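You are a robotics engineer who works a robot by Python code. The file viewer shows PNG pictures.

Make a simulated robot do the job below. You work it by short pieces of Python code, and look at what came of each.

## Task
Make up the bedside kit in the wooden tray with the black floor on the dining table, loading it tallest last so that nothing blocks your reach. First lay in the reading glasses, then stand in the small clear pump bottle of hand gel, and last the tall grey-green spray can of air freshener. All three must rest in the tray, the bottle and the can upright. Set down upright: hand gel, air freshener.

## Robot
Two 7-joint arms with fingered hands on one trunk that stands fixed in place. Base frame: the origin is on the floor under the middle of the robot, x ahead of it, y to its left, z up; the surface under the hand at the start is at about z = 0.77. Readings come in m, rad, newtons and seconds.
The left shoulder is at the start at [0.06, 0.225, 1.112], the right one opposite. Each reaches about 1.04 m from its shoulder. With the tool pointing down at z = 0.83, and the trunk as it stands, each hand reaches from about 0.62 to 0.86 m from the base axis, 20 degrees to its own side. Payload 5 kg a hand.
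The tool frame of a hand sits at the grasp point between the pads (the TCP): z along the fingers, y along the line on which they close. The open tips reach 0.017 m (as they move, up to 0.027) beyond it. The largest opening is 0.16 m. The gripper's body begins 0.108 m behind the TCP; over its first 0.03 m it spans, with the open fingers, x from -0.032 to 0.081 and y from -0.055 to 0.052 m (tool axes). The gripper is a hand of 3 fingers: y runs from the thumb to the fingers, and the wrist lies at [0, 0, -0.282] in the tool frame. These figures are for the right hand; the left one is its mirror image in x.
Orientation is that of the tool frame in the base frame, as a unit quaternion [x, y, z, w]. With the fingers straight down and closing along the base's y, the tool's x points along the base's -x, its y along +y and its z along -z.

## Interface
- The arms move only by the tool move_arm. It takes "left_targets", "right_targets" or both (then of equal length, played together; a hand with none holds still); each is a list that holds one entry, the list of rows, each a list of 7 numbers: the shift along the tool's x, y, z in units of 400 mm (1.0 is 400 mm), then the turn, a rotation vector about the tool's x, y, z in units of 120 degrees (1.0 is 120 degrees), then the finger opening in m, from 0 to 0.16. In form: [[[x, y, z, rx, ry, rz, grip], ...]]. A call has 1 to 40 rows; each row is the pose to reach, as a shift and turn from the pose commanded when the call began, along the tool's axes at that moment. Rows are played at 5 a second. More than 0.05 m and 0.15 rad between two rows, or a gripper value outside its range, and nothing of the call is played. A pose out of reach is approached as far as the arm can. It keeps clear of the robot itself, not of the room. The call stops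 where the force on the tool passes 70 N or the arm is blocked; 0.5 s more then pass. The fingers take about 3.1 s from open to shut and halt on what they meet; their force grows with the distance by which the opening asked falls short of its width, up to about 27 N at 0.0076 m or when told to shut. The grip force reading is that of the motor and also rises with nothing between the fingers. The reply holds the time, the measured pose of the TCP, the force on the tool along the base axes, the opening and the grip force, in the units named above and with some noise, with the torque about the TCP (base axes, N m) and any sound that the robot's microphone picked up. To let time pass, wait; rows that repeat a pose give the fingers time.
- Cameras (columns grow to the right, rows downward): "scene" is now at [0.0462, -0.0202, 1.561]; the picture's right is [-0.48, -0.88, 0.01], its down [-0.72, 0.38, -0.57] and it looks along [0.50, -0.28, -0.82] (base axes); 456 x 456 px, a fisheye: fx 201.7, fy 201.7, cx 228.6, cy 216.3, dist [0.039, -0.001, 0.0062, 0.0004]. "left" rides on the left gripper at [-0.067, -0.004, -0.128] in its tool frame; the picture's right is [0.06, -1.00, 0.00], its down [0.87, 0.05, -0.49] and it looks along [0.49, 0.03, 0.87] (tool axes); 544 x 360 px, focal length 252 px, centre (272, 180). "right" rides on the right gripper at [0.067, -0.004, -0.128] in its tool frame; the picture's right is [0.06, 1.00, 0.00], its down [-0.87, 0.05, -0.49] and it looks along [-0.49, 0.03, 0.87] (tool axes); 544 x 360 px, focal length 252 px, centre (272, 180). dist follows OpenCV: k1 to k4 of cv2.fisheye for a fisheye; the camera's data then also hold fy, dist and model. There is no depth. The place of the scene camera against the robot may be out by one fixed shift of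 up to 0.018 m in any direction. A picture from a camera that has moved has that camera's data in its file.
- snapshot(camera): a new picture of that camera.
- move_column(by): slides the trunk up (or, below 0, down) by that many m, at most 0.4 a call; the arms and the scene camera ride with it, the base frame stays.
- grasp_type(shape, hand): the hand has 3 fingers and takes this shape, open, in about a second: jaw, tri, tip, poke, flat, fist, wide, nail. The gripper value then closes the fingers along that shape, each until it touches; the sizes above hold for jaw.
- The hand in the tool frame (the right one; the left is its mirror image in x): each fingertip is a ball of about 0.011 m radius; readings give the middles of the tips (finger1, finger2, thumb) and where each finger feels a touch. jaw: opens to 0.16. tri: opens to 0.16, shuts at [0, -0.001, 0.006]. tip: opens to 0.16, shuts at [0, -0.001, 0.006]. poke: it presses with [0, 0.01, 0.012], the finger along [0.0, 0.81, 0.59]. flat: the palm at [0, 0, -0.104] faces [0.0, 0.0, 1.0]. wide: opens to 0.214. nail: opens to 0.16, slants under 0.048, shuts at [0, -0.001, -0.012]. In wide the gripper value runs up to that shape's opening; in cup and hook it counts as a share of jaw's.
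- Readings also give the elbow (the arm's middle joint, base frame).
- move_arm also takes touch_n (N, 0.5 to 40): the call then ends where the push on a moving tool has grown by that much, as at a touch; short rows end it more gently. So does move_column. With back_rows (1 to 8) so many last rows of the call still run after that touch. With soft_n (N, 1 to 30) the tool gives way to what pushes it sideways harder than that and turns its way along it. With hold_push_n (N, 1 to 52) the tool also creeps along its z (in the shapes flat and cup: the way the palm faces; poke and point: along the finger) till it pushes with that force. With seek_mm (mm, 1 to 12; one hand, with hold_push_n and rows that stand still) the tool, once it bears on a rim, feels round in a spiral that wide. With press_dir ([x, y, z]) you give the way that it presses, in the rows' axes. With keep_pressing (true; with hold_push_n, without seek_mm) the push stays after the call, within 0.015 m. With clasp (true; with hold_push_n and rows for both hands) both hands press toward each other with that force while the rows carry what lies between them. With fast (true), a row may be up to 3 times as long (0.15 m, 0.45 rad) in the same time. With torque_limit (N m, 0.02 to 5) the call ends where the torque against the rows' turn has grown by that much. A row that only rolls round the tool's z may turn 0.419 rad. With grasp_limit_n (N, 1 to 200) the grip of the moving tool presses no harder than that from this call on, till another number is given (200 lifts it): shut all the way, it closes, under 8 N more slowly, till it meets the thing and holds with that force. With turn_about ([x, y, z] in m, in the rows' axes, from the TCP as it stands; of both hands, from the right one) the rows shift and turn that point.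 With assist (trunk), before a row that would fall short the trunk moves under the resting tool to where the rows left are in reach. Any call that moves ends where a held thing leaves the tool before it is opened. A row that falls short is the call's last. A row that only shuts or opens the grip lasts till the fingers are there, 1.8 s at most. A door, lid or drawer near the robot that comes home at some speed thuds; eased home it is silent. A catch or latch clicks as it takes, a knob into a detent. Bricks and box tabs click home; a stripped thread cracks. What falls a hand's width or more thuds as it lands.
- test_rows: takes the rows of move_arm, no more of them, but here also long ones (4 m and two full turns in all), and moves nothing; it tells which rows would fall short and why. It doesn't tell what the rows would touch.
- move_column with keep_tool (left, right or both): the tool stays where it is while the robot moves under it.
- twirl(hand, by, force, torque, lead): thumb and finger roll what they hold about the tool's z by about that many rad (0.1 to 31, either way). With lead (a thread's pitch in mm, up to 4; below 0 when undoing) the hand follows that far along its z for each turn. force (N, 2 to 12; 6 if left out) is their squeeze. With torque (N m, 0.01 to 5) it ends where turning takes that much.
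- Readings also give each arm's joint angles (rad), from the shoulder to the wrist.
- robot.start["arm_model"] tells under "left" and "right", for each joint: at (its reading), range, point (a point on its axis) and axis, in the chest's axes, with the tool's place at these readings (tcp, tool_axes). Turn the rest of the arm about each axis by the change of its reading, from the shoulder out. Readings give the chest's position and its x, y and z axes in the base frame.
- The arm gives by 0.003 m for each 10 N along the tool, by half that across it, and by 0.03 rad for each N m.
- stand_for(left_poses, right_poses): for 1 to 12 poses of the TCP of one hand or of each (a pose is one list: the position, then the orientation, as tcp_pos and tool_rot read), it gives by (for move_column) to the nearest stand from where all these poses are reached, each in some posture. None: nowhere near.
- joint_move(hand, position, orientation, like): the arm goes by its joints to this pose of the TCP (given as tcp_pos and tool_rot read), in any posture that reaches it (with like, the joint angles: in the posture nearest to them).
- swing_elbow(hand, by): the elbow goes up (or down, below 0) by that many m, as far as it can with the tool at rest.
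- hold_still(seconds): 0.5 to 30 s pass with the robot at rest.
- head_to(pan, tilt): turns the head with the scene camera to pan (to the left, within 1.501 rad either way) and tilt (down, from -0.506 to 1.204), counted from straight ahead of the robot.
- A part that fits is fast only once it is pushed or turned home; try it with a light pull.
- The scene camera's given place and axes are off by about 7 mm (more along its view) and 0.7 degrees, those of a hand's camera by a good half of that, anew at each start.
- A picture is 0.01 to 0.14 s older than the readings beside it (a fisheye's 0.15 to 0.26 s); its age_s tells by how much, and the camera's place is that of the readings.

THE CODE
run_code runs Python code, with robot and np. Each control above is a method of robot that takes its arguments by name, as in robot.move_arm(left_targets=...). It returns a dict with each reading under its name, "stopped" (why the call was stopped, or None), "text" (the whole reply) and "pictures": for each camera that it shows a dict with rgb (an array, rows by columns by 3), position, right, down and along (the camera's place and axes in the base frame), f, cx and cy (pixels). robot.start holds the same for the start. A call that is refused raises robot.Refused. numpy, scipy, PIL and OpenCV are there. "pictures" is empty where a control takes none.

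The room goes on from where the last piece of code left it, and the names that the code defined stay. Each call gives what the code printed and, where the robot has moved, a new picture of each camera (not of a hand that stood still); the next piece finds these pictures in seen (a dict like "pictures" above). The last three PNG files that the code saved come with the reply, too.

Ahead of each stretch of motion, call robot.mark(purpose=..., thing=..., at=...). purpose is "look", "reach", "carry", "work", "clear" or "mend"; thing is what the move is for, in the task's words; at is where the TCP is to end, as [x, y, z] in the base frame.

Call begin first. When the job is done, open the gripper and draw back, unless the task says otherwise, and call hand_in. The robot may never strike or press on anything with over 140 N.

Request:
begin()

```text
The code runs in /workdir/runs/start0.
clock: 0.0
left_tcp_pos: [0.5212, -0.102, 1.0685]
left_tool_rot: [0.0, 1.0, -0.001, 0.0]
left_force: [0.7, -0.5, -0.5]
left_wrist_torque: [0.02, 0.0, 0.0]
left_grip_width: 0.1598
left_grip_force: 0.1
left_shape: jaw
left_fingertips: [[-0.015, 0.0906, 0.0055], [0.0147, 0.0904, 0.0056], [-0.0004, -0.0912, 0.005]]
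left_joint angles: [-0.78, 0.742, -0.094, 1.433, -0.639, 1.44, 1.965]
left_elbow: [0.2757, 0.1221, 1.4366]
right_tcp_pos: [0.3798, -0.454, 1.1361]
right_tool_rot: [0.002, 1.0, -0.001, 0.0]
right_force: [-0.3, -0.1, -0.2]
right_wrist_torque: [0.02, -0.02, -0.02]
right_grip_width: 0.1599
right_grip_force: 0.1
right_shape: jaw
right_fingertips: [[0.0155, 0.0903, 0.0075], [-0.0158, 0.0902, 0.0064], [-0.0005, -0.0917, 0.0054]]
right_joint angles: [0.71, -0.122, 0.288, 1.908, -0.709, 1.449, -2.325]
right_elbow: [0.0569, -0.3455, 1.4949]
trunk travel left (down, up): [-0.5, 0.09]
chest position: [-0.0003, 0.015, 1.1134]
chest axes: [[1.0, -0.0004, -0.0001], [0.0004, 0.9999, -0.0135], [0.0001, 0.0135, 0.9999]]
head pan, tilt: [-0.496, 0.967]
at 0 s; pictures: scene, right, left
```

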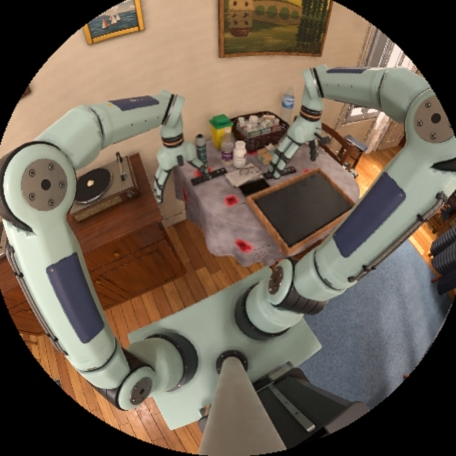

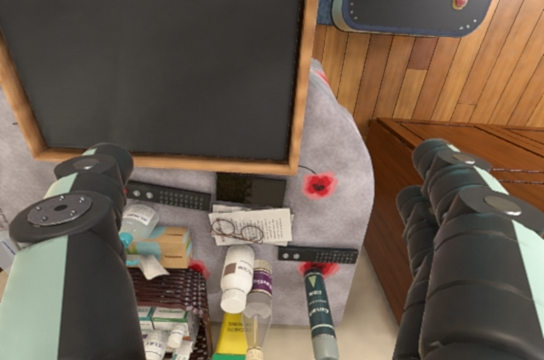

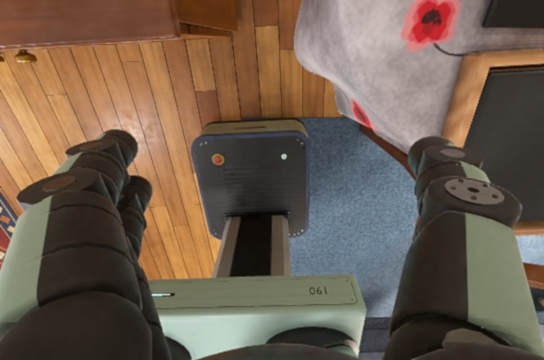

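```python
import numpy as np, cv2
from PIL import Image
print(robot.start.keys())
P=robot.start['pictures']
for k,v in P.items():
    print(k,{a:b for a,b in v.items() if a!='rgb'})
print(robot.start['arm_model'])
def up(rgb,box,s,fn):
    im=Image.fromarray(rgb).crop(box)
    im=im.resize((int(im.width*s),int(im.height*s)),Image.LANCZOS); im.save(fn)
up(P['scene']['rgb'],(160,80,380,280),5,'a.png')
up(P['right']['rgb'],(100,150,400,360),4,'b.png')
```

```text
dict_keys(['stopped', 'text', 'clock', 'left_tcp_pos', 'left_tool_rot', 'left_force', 'left_wrist_torque', 'left_grip_width', 'left_grip_force', 'left_shape', 'left_fingertips', 'left_joint angles', 'left_elbow', 'right_tcp_pos', 'right_tool_rot', 'right_force', 'right_wrist_torque', 'right_grip_width', 'right_grip_force', 'right_shape', 'right_fingertips', 'right_joint angles', 'right_elbow', 'trunk travel left (down, up)', 'chest position', 'chest axes', 'head pan, tilt', 'pictures', 'arm_model'])
scene {'position': array([ 0.0462, -0.0202,  1.561 ]), 'right': array([-0.4755, -0.8796,  0.0119]), 'down': array([-0.7239,  0.3836, -0.5734]), 'along': array([ 0.4998, -0.2813, -0.8192]), 'f': 201.7, 'cx': 228.6, 'cy': 216.3, 'fy': 201.7, 'dist': array([ 0.039 , -0.001 ,  0.0062,  0.0004]), 'model': 'fisheye', 'age_s': 0.219}
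right {'position': array([ 0.3127, -0.4581,  1.2632]), 'right': array([-0.0597,  0.9982, -0.0036]), 'down': array([0.8689, 0.0538, 0.4921]), 'along': array([ 0.4914,  0.0262, -0.8705]), 'f': 252.0, 'cx': 272.0, 'cy': 180.0, 'age_s': 0.04}
left {'position': array([ 0.5878, -0.106 ,  1.1957]), 'right': array([-6.210e-02, -9.981e-01, -4.000e-04]), 'down': array([-0.8694,  0.0539,  0.4911]), 'along': array([-0.4901,  0.0308, -0.8711]), 'f': 252.0, 'cx': 272.0, 'cy': 180.0, 'age_s': 0.04}
{'left': {'at': [-0.77964, 0.74246, -0.09442, 1.43274, -0.63809, 1.43902, 1.96454], 'range': [[-2.25147, 2.25147], [-1.46608, 2.05949], [-2.56563, 2.56563], [0.03491, 2.56563], [-2.86234, 2.86234], [-2.86234, 2.86234], [-3.00197, 3.00197]], 'point': [[0.0599, 0.1534, -0.1602], [0.0599, 0.2098, 0.001], [0.1179, 0.185, 0.1037], [0.2759, 0.1022, 0.3244], [0.3646, 0.0222, 0.3186], [0.5204, -0.1383, 0.2308], [0.5205, -0.1365, 0.1609]], 'axis': [[-0.0001, 0.3302, 0.9439], [0.7031, 0.6712, -0.2348], [-0.4808, 0.2055, -0.8524], [0.6506, 0.7354, -0.1897], [-0.6485, 0.6679, 0.3653], [0.332, 0.7864, 0.5209], [-0.001, -0.0256, 0.9997]], 'slides': [False, False, False, False, False, False, False], 'tcp': [0.5207, -0.1311, -0.0508], 'tool_axes': [[-1.0, 0.0004, -0.001], [0.0004, 0.9997, 0.0257], [0.001, 0.0256, -0.9997]]}, 'right': {'at': [0.7107, -0.12217, 0.28868, 1.90817, -0.70773, 1.44775, -2.32478], 'range': [[-2.25147, 2.25147], [-1.46608, 2.05949], [-2.56563, 2.56563], [0.03491, 2.56563], [-2.86234, 2.86234], [-2.86234, 2.86234], [-3.00197, 3.00197]], 'point': [[0.0599, -0.1791, -0.1647], [0.0599, -0.2398, -0.0051], [0.0488, -0.2734, 0.1101], [0.0581, -0.368, 0.3776], [0.1666, -0.418, 0.3727], [0.3796, -0.4911, 0.2888], [0.3796, -0.4894, 0.2189]], 'axis': [[0.0001, 0.3556, -0.9347], [0.6523, 0.7084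, 0.2695], [-0.0924, -0.2786, 0.956], [0.4111, 0.8637, 0.2915], [0.8864, -0.304, -0.3492], [0.5939, 0.6425, -0.4842], [0.0006, 0.0245, -0.9997]], 'slides': [False, False, False, False, False, False, False], 'tcp': [0.3798, -0.4842, 0.0072], 'tool_axes': [[-1.0, 0.0014, -0.0006], [0.0014, 0.9997, 0.0245], [0.0006, 0.0245, -0.9997]]}}
at 0 s; pictures: a.png, b.png
```

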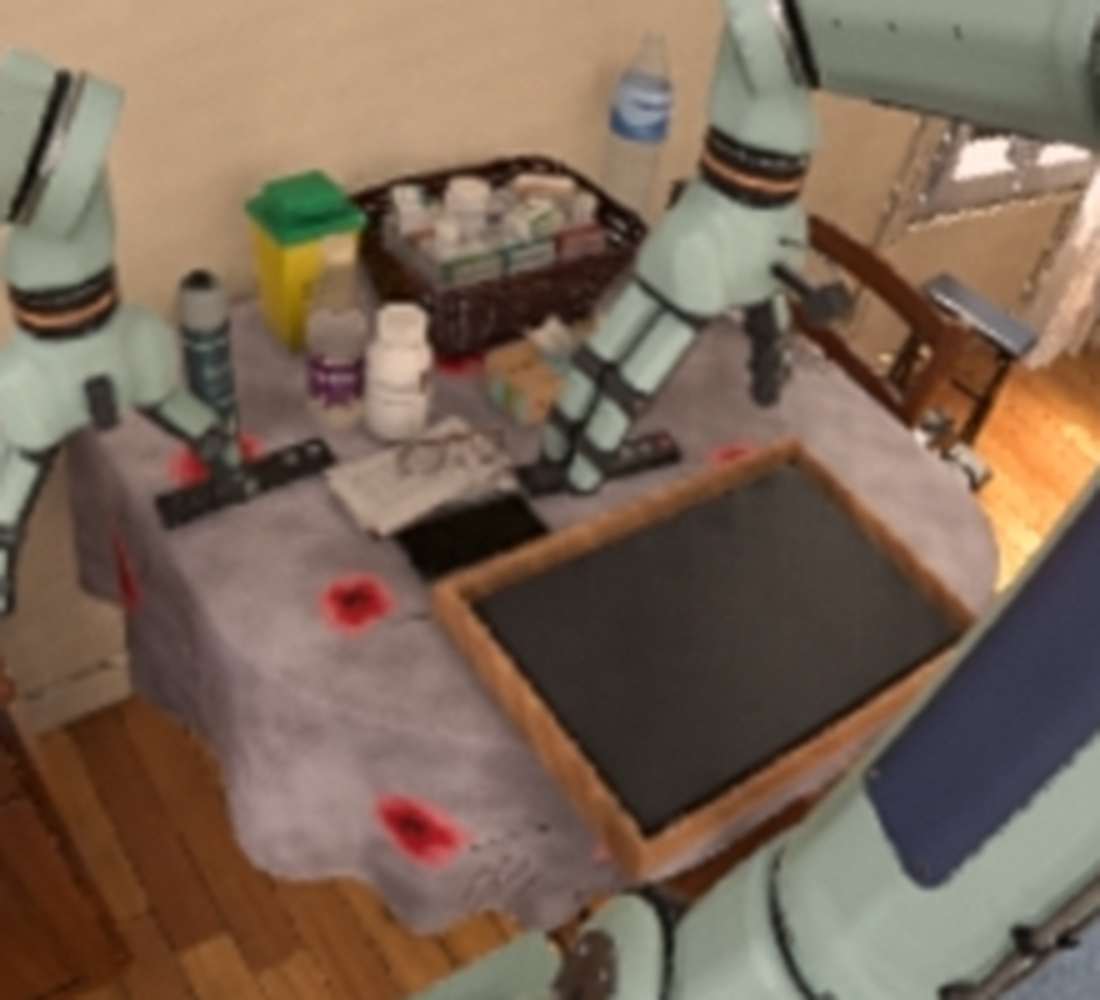

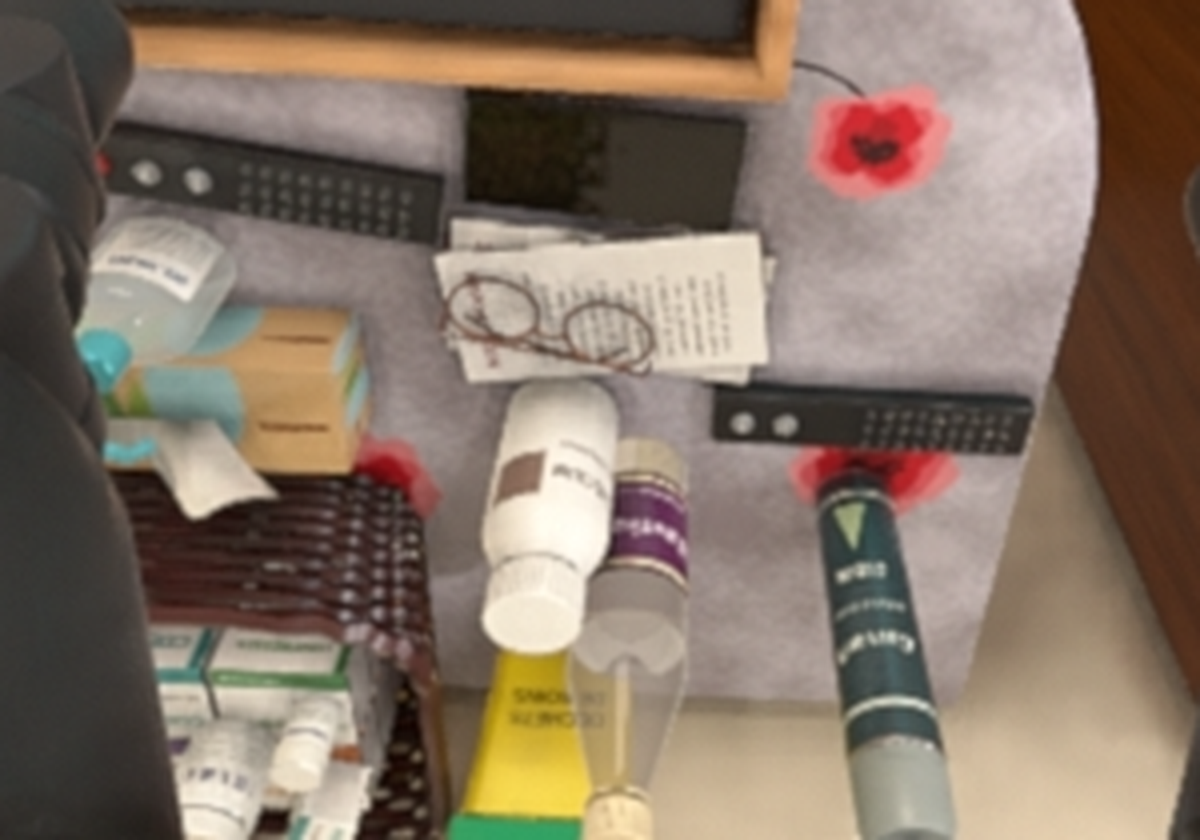

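```python
from scipy.spatial.transform import Rotation as R
def ray(c,u,v):
    if c.get('model')=='fisheye':
        K=np.array([[c['f'],0,c['cx']],[0,c['fy'],c['cy']],[0,0,1]])
        x,y=cv2.fisheye.undistortPoints(np.array([[[u,v]]],float),K,np.array(c['dist'],float))[0,0]
    else:
        x=(u-c['cx'])/c['f'];y=(v-c['cy'])/c['f']
    d=np.array(c['along'])+x*np.array(c['right'])+y*np.array(c['down'])
    return np.array(c['position']),d/np.linalg.norm(d)
def onz(c,u,v,z):
    p,d=ray(c,u,v); return p+d*(z-p[2])/d[2]
def proj(c,X):
    X=np.atleast_2d(X)-np.array(c['position'])
    Y=np.stack([X@c['right'],X@c['down'],X@c['along']],1)
    if c.get('model')=='fisheye':
        r=np.hypot(Y[:,0],Y[:,1]);th=np.arctan2(r,Y[:,2]);k=c['dist']
        td=th*(1+k[0]*th**2+k[1]*th**4+k[2]*th**6+k[3]*th**8)
        return np.stack([c['cx']+c['f']*td*Y[:,0]/r,c['cy']+c['fy']*td*Y[:,1]/r],1)
    return np.stack([c['cx']+c['f']*Y[:,0]/Y[:,2],c['cy']+c['f']*Y[:,1]/Y[:,2]],1)
def tri(*obs):
    A=np.zeros((3,3));b=np.zeros(3);rs=[]
    for c,u,v in obs:
        p,d=ray(c,u,v);M=np.eye(3)-np.outer(d,d);A+=M;b+=M@p;rs.append((p,M))
    X=np.linalg.solve(A,b)
    return X,[round(float(np.linalg.norm(M@(X-p))),4) for p,M in rs]
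np.set_printoptions(precision=4,suppress=True)
def avg(cam,n=8):
    L=[robot.snapshot(camera=cam)['pictures'][cam] for i in range(n)]
    c=dict(L[-1]);c['rgb']=np.mean([l['rgb'].astype(float) for l in L],0).round().astype(np.uint8);return c
S0=avg('scene');R0=avg('right');L0=avg('left',3)
def grid(c,box,s,fn,step=10,pts=None):
    from PIL import ImageDraw
    im=Image.fromarray(c['rgb']).crop(box)
    im=im.resize((int(im.width*s),int(im.height*s)),Image.BICUBIC)
    d=ImageDraw.Draw(im)
    for u in range((box[0]//step+1)*step,box[2],step):
        x=(u-box[0]+.5)*s; d.line([(x,0),(x,8)],fill=(255,255,0)); d.text((x+2,8),str(u),fill=(255,255,0))
    for v in range((box[1]//step+1)*step,box[3],step):
        y=(v-box[1]+.5)*s; d.line([(0,y),(8,y)],fill=(255,255,0)); d.text((10,y-4),str(v),fill=(255,255,0))
    if pts is not None:
        for u,v in pts:
            x=(u-box[0]+.5)*s;y=(v-box[1]+.5)*s
            d.ellipse([x-2,y-2,x+2,y+2],outline=(0,255,0))
    im.save(fn)
grid(S0,(180,100,320,220),8,'a.png')
grid(R0,(100,180,300,320),6,'b.png')
grid(R0,(0,0,544,360),2.5,'c.png',20)
```

```text
at 0 s; pictures: a.png, b.png, c.png
```

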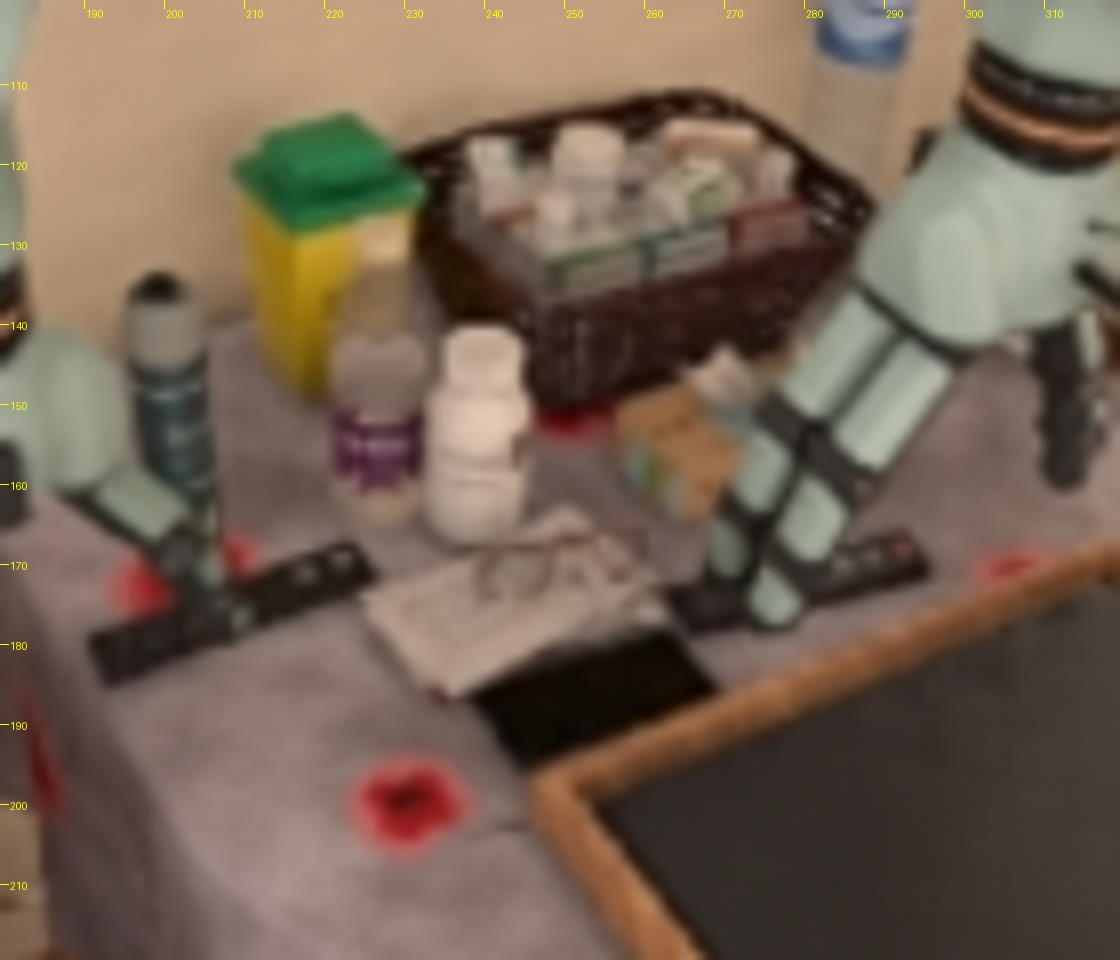

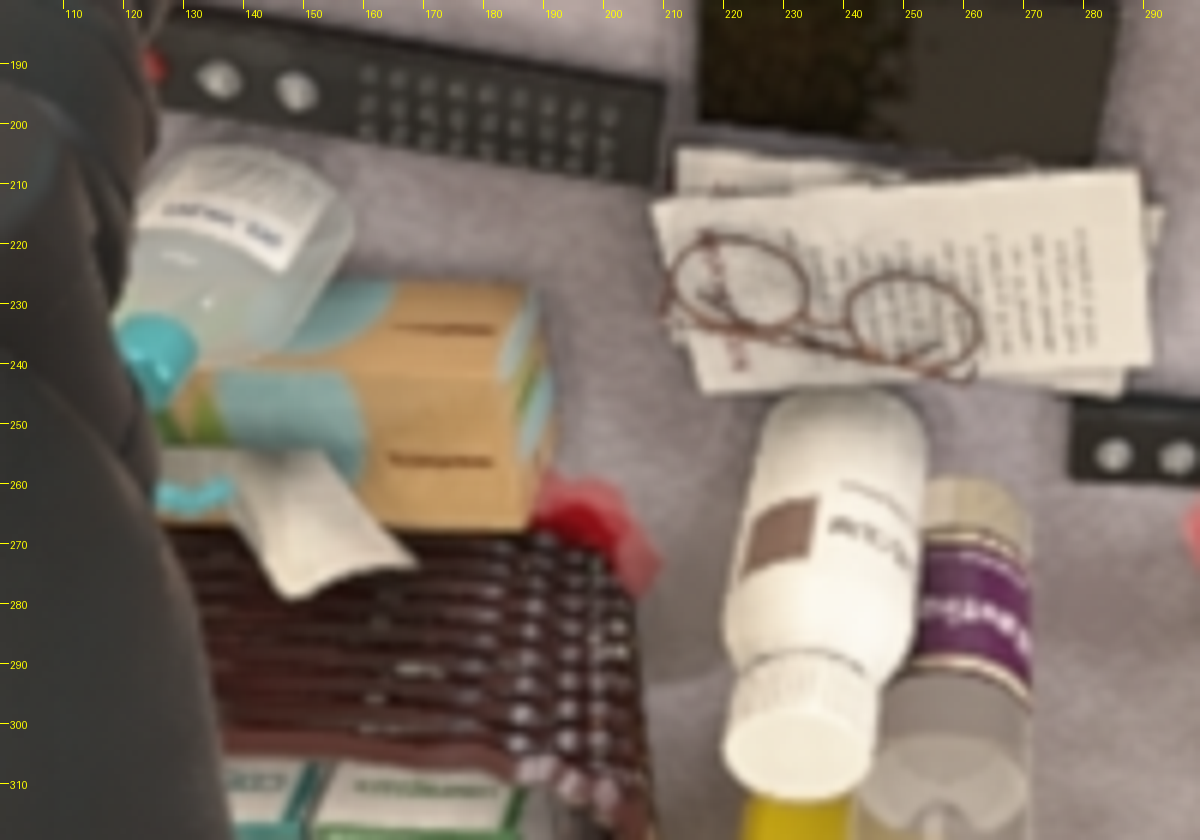

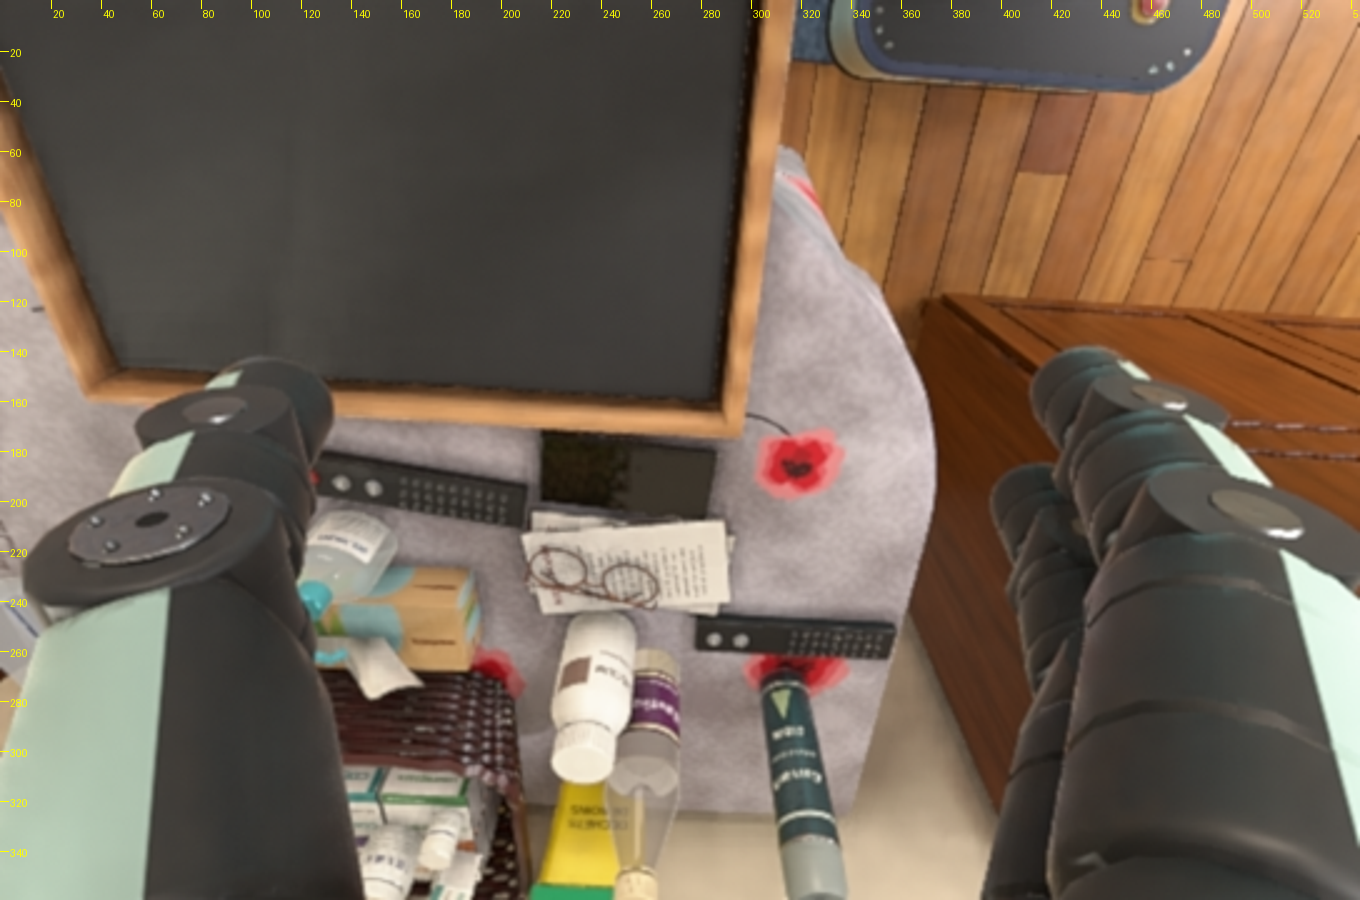

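```python
pairs={'poppy':((230.2,199.3),(318,186)),
'traycorner_out':((245.8,197.5),(296,173.5)),
'tray floor corner':((254.5,200.5),(283,158)),
'tray far right out':((318.5,167.5),(33,159)),
'white cap top':((239.6,143.5),(232.8,304)),
'red btn':((292,167.6),(124.5,190)),
'rem btn1':((222,169.5),(285,255)),
'rem btn2':((217.5,170.8),(295.5,255.5)),
'lens L':((243.5,171),(251.5,233)),
'lens R':((253,168.5),(222.5,226.5)),
'paper corner':((235.5,186.5),(289,207.5)),
'paper corner2':((224.5,175),(291.3,240)),
'can band':((200.7,145),(323,340)),
}
for k,(a,b) in pairs.items():
    X,e=tri((S0,*a),(R0,*b));print(k,X,e, 'R@.77',onz(R0,*b,.77),'S@.77',onz(S0,*a,.77))
grid(S0,(230,150,370,270),8,'a.png')
grid(L0,(272,0,544,260),4,'b.png')
```

```text
poppy [ 0.5958 -0.3407  0.7901] [0.0064, 0.0064] R@.77 [ 0.6003 -0.3378  0.77  ] S@.77 [ 0.6181 -0.3493  0.77  ]
traycorner_out [ 0.5471 -0.3975  0.8261] [0.0047, 0.0047] R@.77 [ 0.5713 -0.3912  0.77  ] S@.77 [ 0.5913 -0.4264  0.77  ]
tray floor corner [ 0.5147 -0.4258  0.8244] [0.0035, 0.0035] R@.77 [ 0.5356 -0.423   0.77  ] S@.77 [ 0.5535 -0.4557  0.77  ]
tray far right out [ 0.5058 -0.8297  0.8966] [0.002, 0.002] R@.77 [ 0.571  -0.9605  0.77  ] S@.77 [ 0.5948 -0.9818  0.77  ]
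white cap top [ 0.8204 -0.5151  0.9268] [0.0059, 0.0059] R@.77 [ 1.0419 -0.5387  0.77  ] S@.77 [ 1.0231 -0.6437  0.77  ]
red btn [ 0.593  -0.7262  0.8528] [0.0082, 0.0082] R@.77 [ 0.6385 -0.7811  0.77  ] S@.77 [ 0.6675 -0.8093  0.77  ]
rem btn1 [ 0.7988 -0.3979  0.8011] [0.0067, 0.0067] R@.77 [ 0.8214 -0.3943  0.77  ] S@.77 [ 0.8395 -0.4161  0.77  ]
rem btn2 [ 0.8    -0.3708  0.8011] [0.0074, 0.0074] R@.77 [ 0.8214 -0.3658  0.77  ] S@.77 [ 0.8417 -0.3879  0.77  ]
lens L [ 0.7101 -0.483   0.8253] [0.0072, 0.0072] R@.77 [ 0.7495 -0.4862  0.77  ] S@.77 [ 0.7705 -0.5207  0.77  ]
lens R [ 0.7156 -0.5522  0.8071] [0.0111, 0.0111] R@.77 [ 0.7328 -0.5594  0.77  ] S@.77 [ 0.7642 -0.5827  0.77  ]
paper corner [ 0.6497 -0.4007  0.8017] [0.0066, 0.0066] R@.77 [ 0.6641 -0.3981  0.77  ] S@.77 [ 0.6836 -0.4178  0.77  ]
paper corner2 [ 0.7454 -0.3869  0.8059] [0.0086, 0.0086] R@.77 [ 0.7667 -0.3825  0.77  ] S@.77 [ 0.7911 -0.4072  0.77  ]
can band [ 0.8767 -0.3142  0.9566] [0.0008, 0.0008] R@.77 [ 1.2227 -0.2265  0.77  ] S@.77 [ 1.1314 -0.4043  0.77  ]
at 0 s; pictures: a.png, b.png
```

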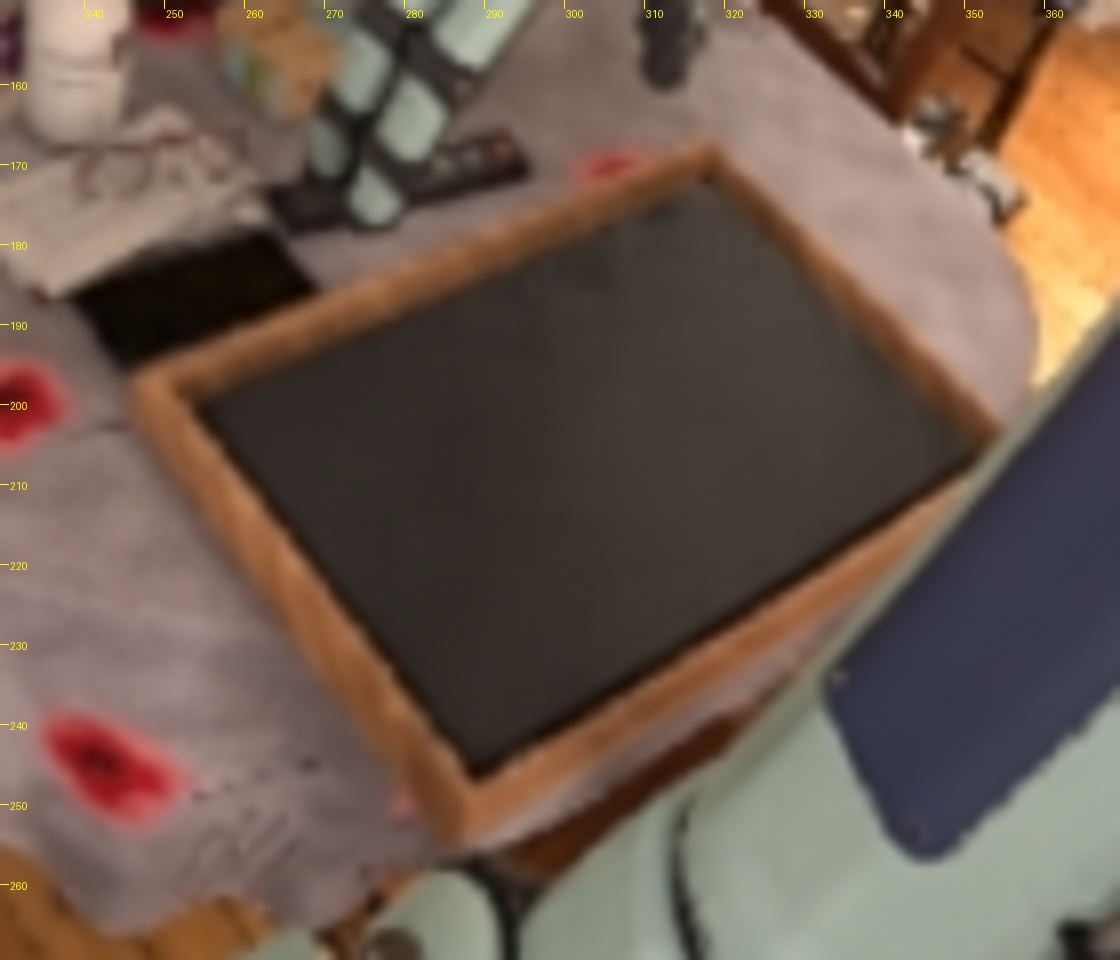

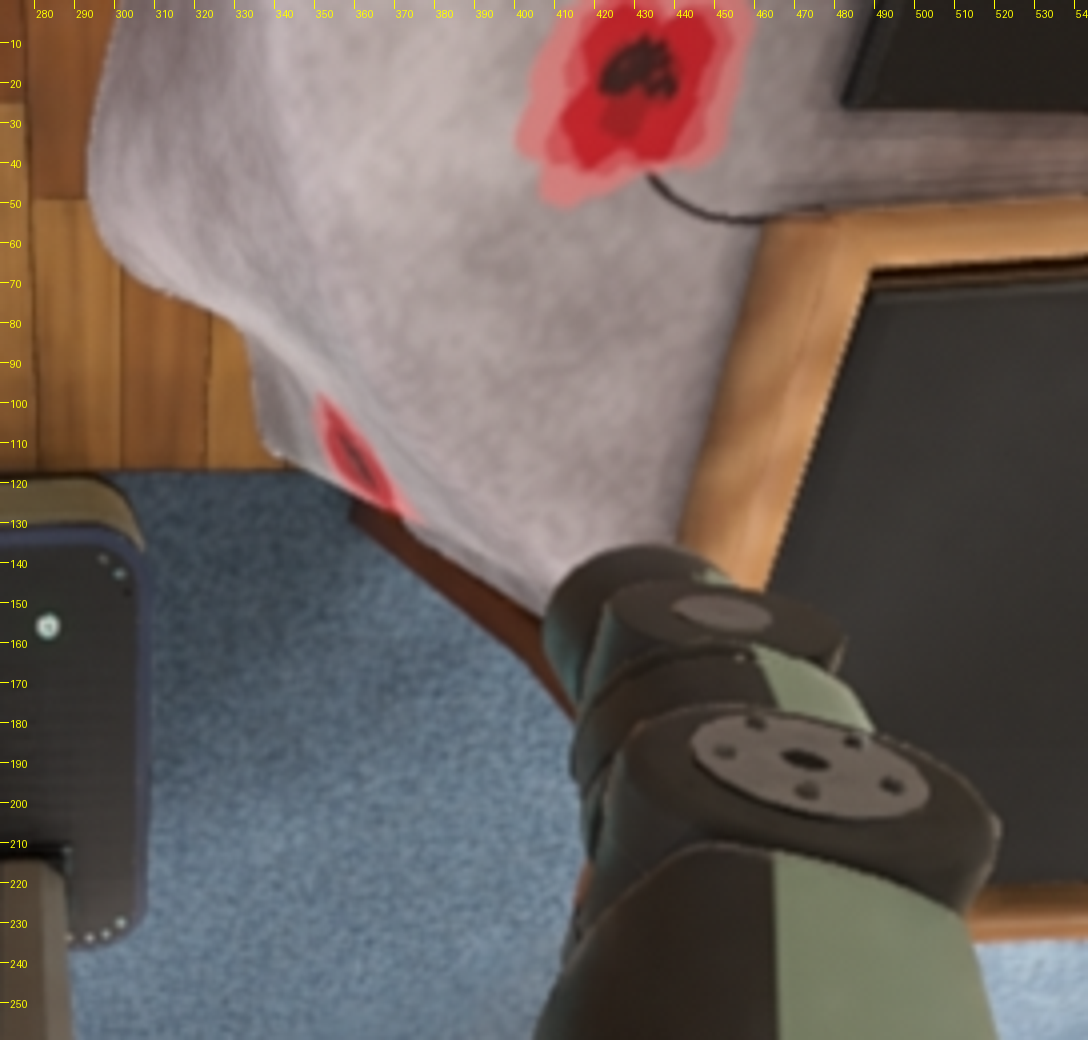

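```python
grid(R0,(260,140,360,220),10,'a.png')
for k,(a,b) in {'poppy':((431,16.5),(318,186)),'stem':((434,43.3),(315.5,173)),'phone corner':((481.5,26),(286,179.5)),'tray in top':((489,66.5),(288.5,164)),'tray out':((468,53),(296,173.5))}.items():
    print(k,tri((L0,*a),(R0,*b)))
```

```text
poppy (array([ 0.6015, -0.3361,  0.7657]), [0.0014, 0.0014])
stem (array([ 0.5669, -0.3473,  0.7686]), [0.0014, 0.0014])
phone corner (array([ 0.5859, -0.4107,  0.7694]), [0.0025, 0.0025])
tray in top (array([ 0.5333, -0.413 ,  0.8026]), [0.0002, 0.0002])
tray out (array([ 0.5556, -0.3909,  0.7897]), [0.0058, 0.0058])
at 0 s; pictures: a.png
```

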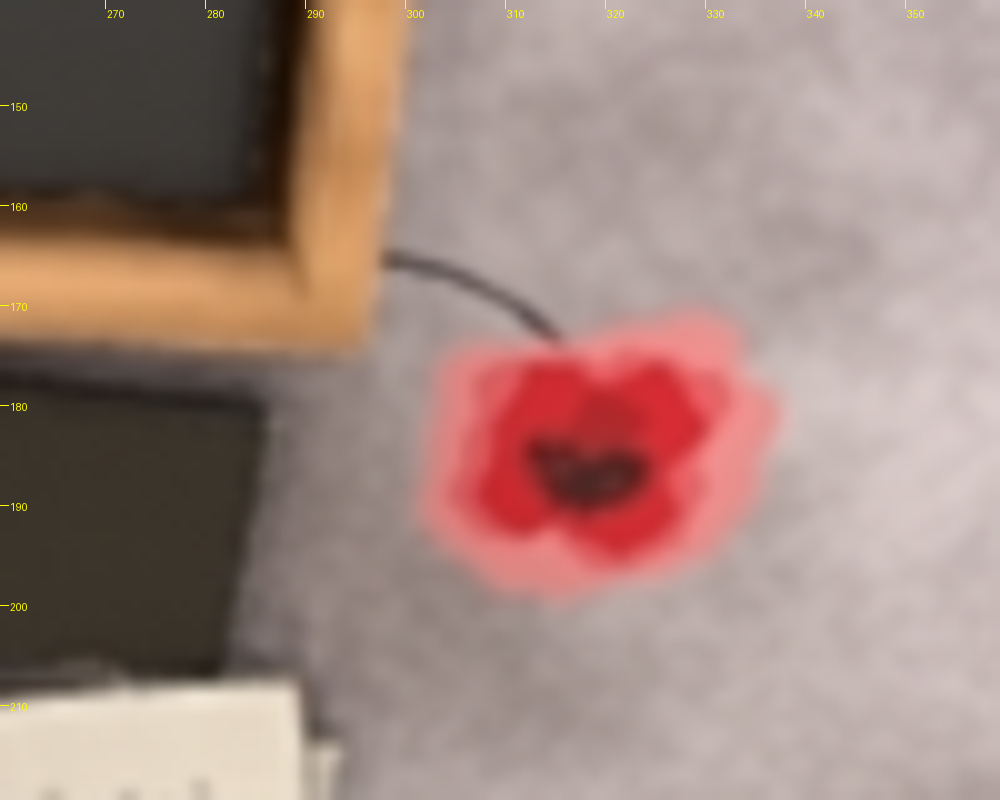

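```python
from scipy.spatial.transform import Slerp
DOWN=R.from_quat([0,1,0,0])
def ori(yaw,tilt=0,tdir=None):
    # yaw about z from start orientation; then lean the fingers by tilt (deg) toward azimuth tdir (default: yaw)
    if tdir is None: tdir=yaw
    a=np.radians(tdir); ax=np.array([np.sin(a),-np.cos(a),0])
    return R.from_rotvec(ax*np.radians(tilt))*R.from_euler('z',yaw,degrees=True)*DOWN
print(ori(0,45).as_matrix())
cmd={'p':np.array(robot.start['right_tcp_pos']),'r':R.from_quat([0.001,1,-0.0005,0]),'g':0.16}
def mkrows(poses,p0=None,r0=None):
    p0=cmd['p'] if p0 is None else p0; r0=cmd['r'] if r0 is None else r0
    rows=[]
    for p,r,g in poses:
        rows.append([float(x) for x in list(r0.inv().apply(np.array(p)-p0)/0.4)+list((r0.inv()*r).as_rotvec()/np.radians(120))+[g]])
    return rows
def test(poses):
    return robot.test_rows(right_targets=[mkrows(poses)])['text']
for nm,p,r in [('glasses down',(0.725,-0.52,0.785),ori(-90)),('glasses down2',(0.725,-0.555,0.785),ori(-90)),('glasses tilt',(0.725,-0.53,0.785),ori(-90,12,-10)),
               ('glasses hover',(0.70,-0.52,0.95),ori(-90,10,-10)),
               ('gel',(0.68,-0.75,0.84),ori(-40,45)),('can',(0.89,-0.31,0.92),ori(-5,70))]:
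    print(nm,test([(p,r,0.1)]))
for nm,uv in {'tray nl':(289,247),'tray nr':(353,205),'tray fr':(318.3,171.5),'tray fl':(254.5,200.5)}.items(): print(nm,onz(S0,*uv,.8))
print(onz(R0,40,152,.803),onz(R0,288.5,164,.803),onz(R0,303,0,.803),onz(L0,520,222,.803))
print('gel',onz(R0,142,216,.767),onz(R0,126,237,.9))
print('can',onz(R0,313,274,.767),'white',onz(R0,240,256,.767))
```

```text
[[-0.7071  0.      0.7071]
 [ 0.      1.      0.    ]
 [-0.7071  0.     -0.7071]]
glasses down every row is in reach
right fingertips at the last pose, as now bent (base frame): [[0.815, -0.507, 0.776], [0.815, -0.537, 0.776], [0.633, -0.522, 0.778]]
glasses down2 every row is in reach
right fingertips at the last pose, as now bent (base frame): [[0.815, -0.542, 0.777], [0.815, -0.572, 0.777], [0.633, -0.557, 0.778]]
glasses tilt every row is in reach
right fingertips at the last pose, as now bent (base frame): [[0.815, -0.517, 0.795], [0.814, -0.546, 0.796], [0.636, -0.532, 0.76]]
glasses hover every row is in reach
right fingertips at the last pose, as now bent (base frame): [[0.79, -0.506, 0.956], [0.79, -0.536, 0.957], [0.61, -0.522, 0.928]]
gel every row is in reach
right fingertips at the last pose, as now bent (base frame): [[0.734, -0.679, 0.823], [0.75, -0.693, 0.844], [0.624, -0.824, 0.835]]
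can every row is in reach
right fingertips at the last pose, as now bent (base frame): [[0.899, -0.222, 0.902], [0.909, -0.223, 0.93], [0.886, -0.403, 0.917]]
tray nl [ 0.2466 -0.4347  0.8   ]
tray nr [ 0.2568 -0.9223  0.8   ]
tray fr [ 0.5472 -0.9156  0.8   ]
tray fl [ 0.5343 -0.4392  0.8   ]
[ 0.5373 -0.9068  0.803 ] [ 0.5333 -0.4131  0.803 ] [ 0.2613 -0.4165  0.803 ] [ 0.2416 -0.5747  0.803 ]
gel [ 0.7144 -0.7571  0.767 ] [ 0.6593 -0.7171  0.9   ]
can [ 0.8943 -0.3075  0.767 ] white [ 0.836  -0.5161  0.767 ]
at 0 s; pictures: scene
```

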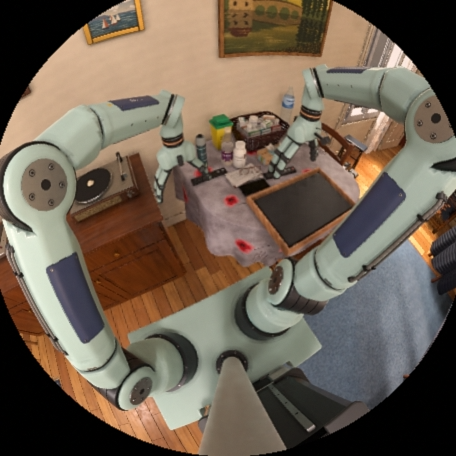

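```python
from scipy.interpolate import CubicSpline, PchipInterpolator
def path(wps,ds=0.04,da=0.12,dg=0.012,nmin=3,ease=True):
    Ps=np.array([cmd['p']]+[w[0] for w in wps],float);Rs=[cmd['r']]+[w[1] for w in wps];G=np.array([cmd['g']]+[w[2] for w in wps])
    seg=[max(np.linalg.norm(Ps[i+1]-Ps[i])/ds,(Rs[i].inv()*Rs[i+1]).magnitude()/da,abs(G[i+1]-G[i])/dg,0.3) for i in range(len(wps))]
    T=np.r_[0,np.cumsum(seg)]
    fp=PchipInterpolator(T,Ps) if len(T)>2 else (lambda t:Ps[0]+(Ps[1]-Ps[0])*t/T[1])
    fr=Slerp(T,R.concatenate(Rs))
    n=max(nmin,int(np.ceil(T[-1]))+(2 if ease else 0))
    while True:
        w=np.ones(n)
        if ease and n>=4: w[0]=w[-1]=0.35; w[1]=w[-2]=0.75
        t=np.clip(np.cumsum(w)/w.sum()*T[-1],0,T[-1])
        out=[(np.array(fp(x)),fr(x),float(np.interp(x,T,G))) for x in t]
        q=[(cmd['p'],cmd['r'],0)]+out
        if all(np.linalg.norm(q[i+1][0]-q[i][0])<0.049 and (q[i][1].inv()*q[i+1][1]).magnitude()<0.147 for i in range(n)): return out
        n+=1
last=None
def play(poses,show=True,**kw):
    global last
    res=robot.move_arm(right_targets=[mkrows(poses)],**kw); last=res
    pm=np.array(res['right_tcp_pos']);rm=R.from_quat(res['right_tool_rot'])
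    err=np.linalg.norm(pm-poses[-1][0]);ea=(rm.inv()*poses[-1][1]).magnitude()
    if res['stopped'] or err>0.005 or kw.get('hold_push_n'):
        cmd['p']=pm;cmd['r']=rm
    else:
        cmd['p']=np.array(poses[-1][0]);cmd['r']=poses[-1][1]
    cmd['g']=poses[-1][2]
    if show:
        print('\n'.join(l for l in res['text'].split('\n') if not l.startswith(('left_','chest','head'))))
        print('rows',len(poses),'err',pm-poses[-1][0],round(ea,4))
    return res
tp=np.array([0.59,-0.53,1.02])
ps=path([(tp,ori(-55),0.11)])
print(test(ps))
robot.mark(purpose='reach',thing='reading glasses',at=tp.tolist())
play(ps)
R1=avg('right',6);S1=avg('scene',6)
grid(R1,(0,0,544,360),2.5,'c.png',20)
```

```text
every row is in reach
right fingertips at the last pose, as now bent (base frame): [[0.655, -0.468, 1.011], [0.672, -0.492, 1.011], [0.514, -0.584, 1.013]]
clock: 3.2
right_tcp_pos: [0.5896, -0.5324, 1.0198]
right_tool_rot: [0.461, 0.887, -0.002, 0.002]
right_force: [0.5, -0.2, 0.8]
right_wrist_torque: [-0.01, 0.01, 0.0]
right_grip_width: 0.1075
right_grip_force: 0.1
right_shape: jaw
right_fingertips: [[0.0148, 0.0652, 0.006], [-0.0155, 0.0654, 0.0057], [0.0002, -0.0674, 0.0049]]
right_joint angles: [0.574, 0.52, 0.23, 1.316, -0.874, 1.443, -1.265]
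right_elbow: [0.2575, -0.448, 1.3801]
right joints allow a turn about the tool's z of: [6.109, -1.745]
trunk travel left (down, up): [-0.5, 0.09]
rows 10 err [-0.0004 -0.0024 -0.0002] 0.0058
at 3 s; pictures: scene, right, c.png
```

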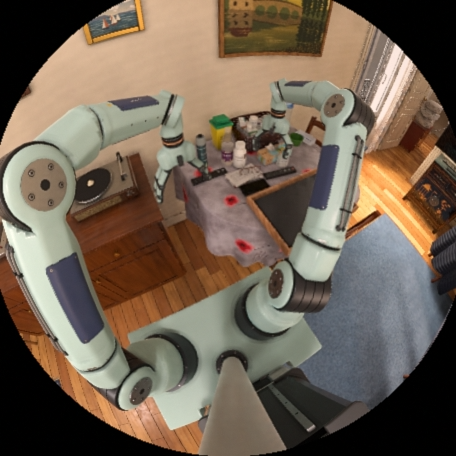

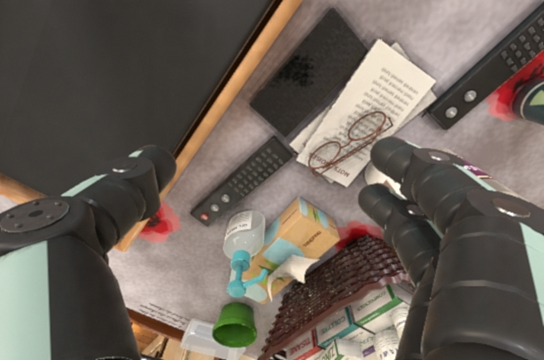

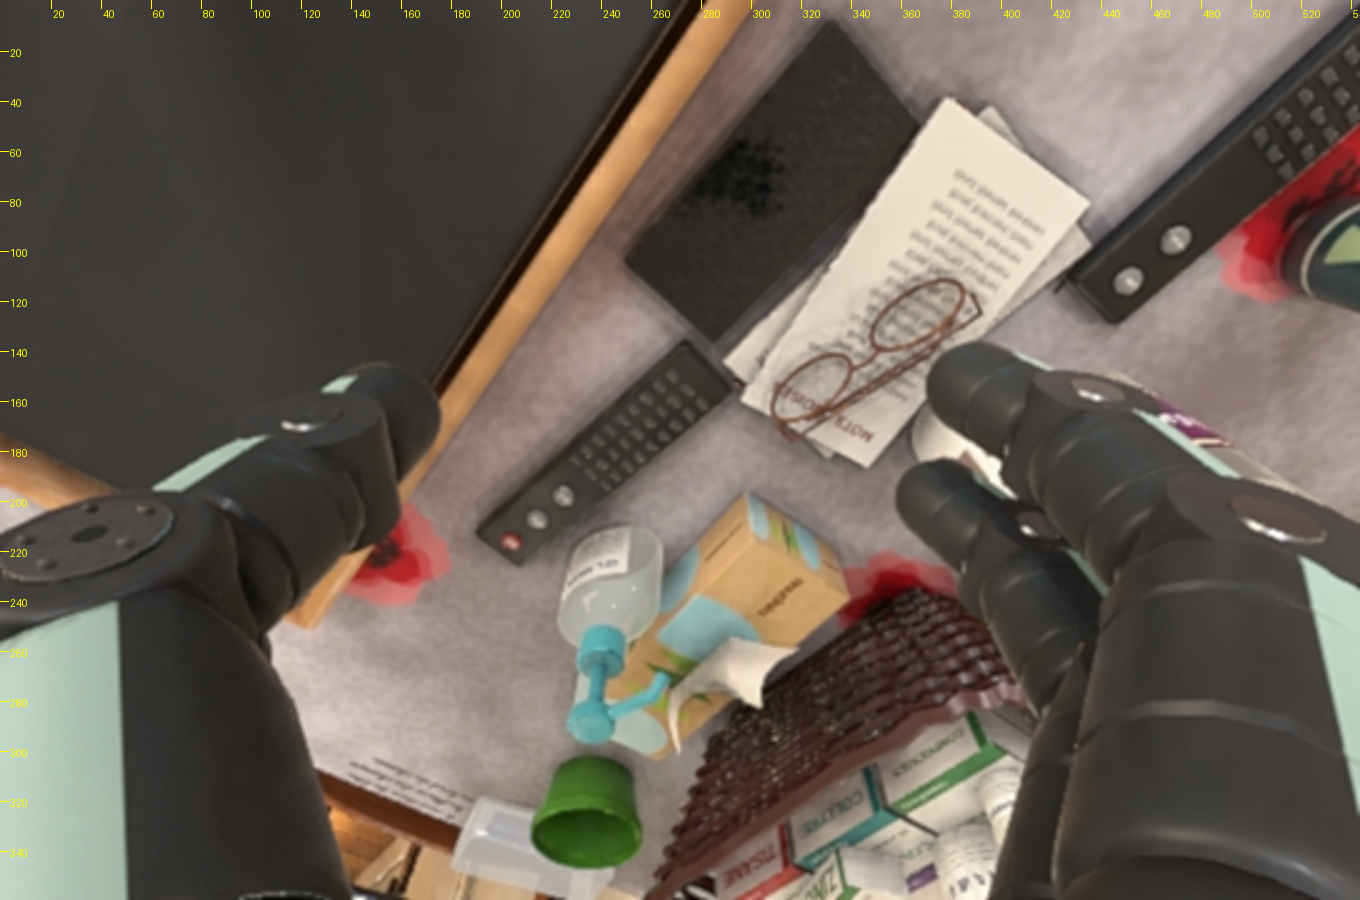

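```python
grid(R1,(285,90,415,200),9,'a.png')
grid(R0,(200,200,280,260),14,'b.png')
grid(R1,(200,185,350,310),8,'c.png')
```

```text
at 3 s; pictures: a.png, b.png, c.png
```

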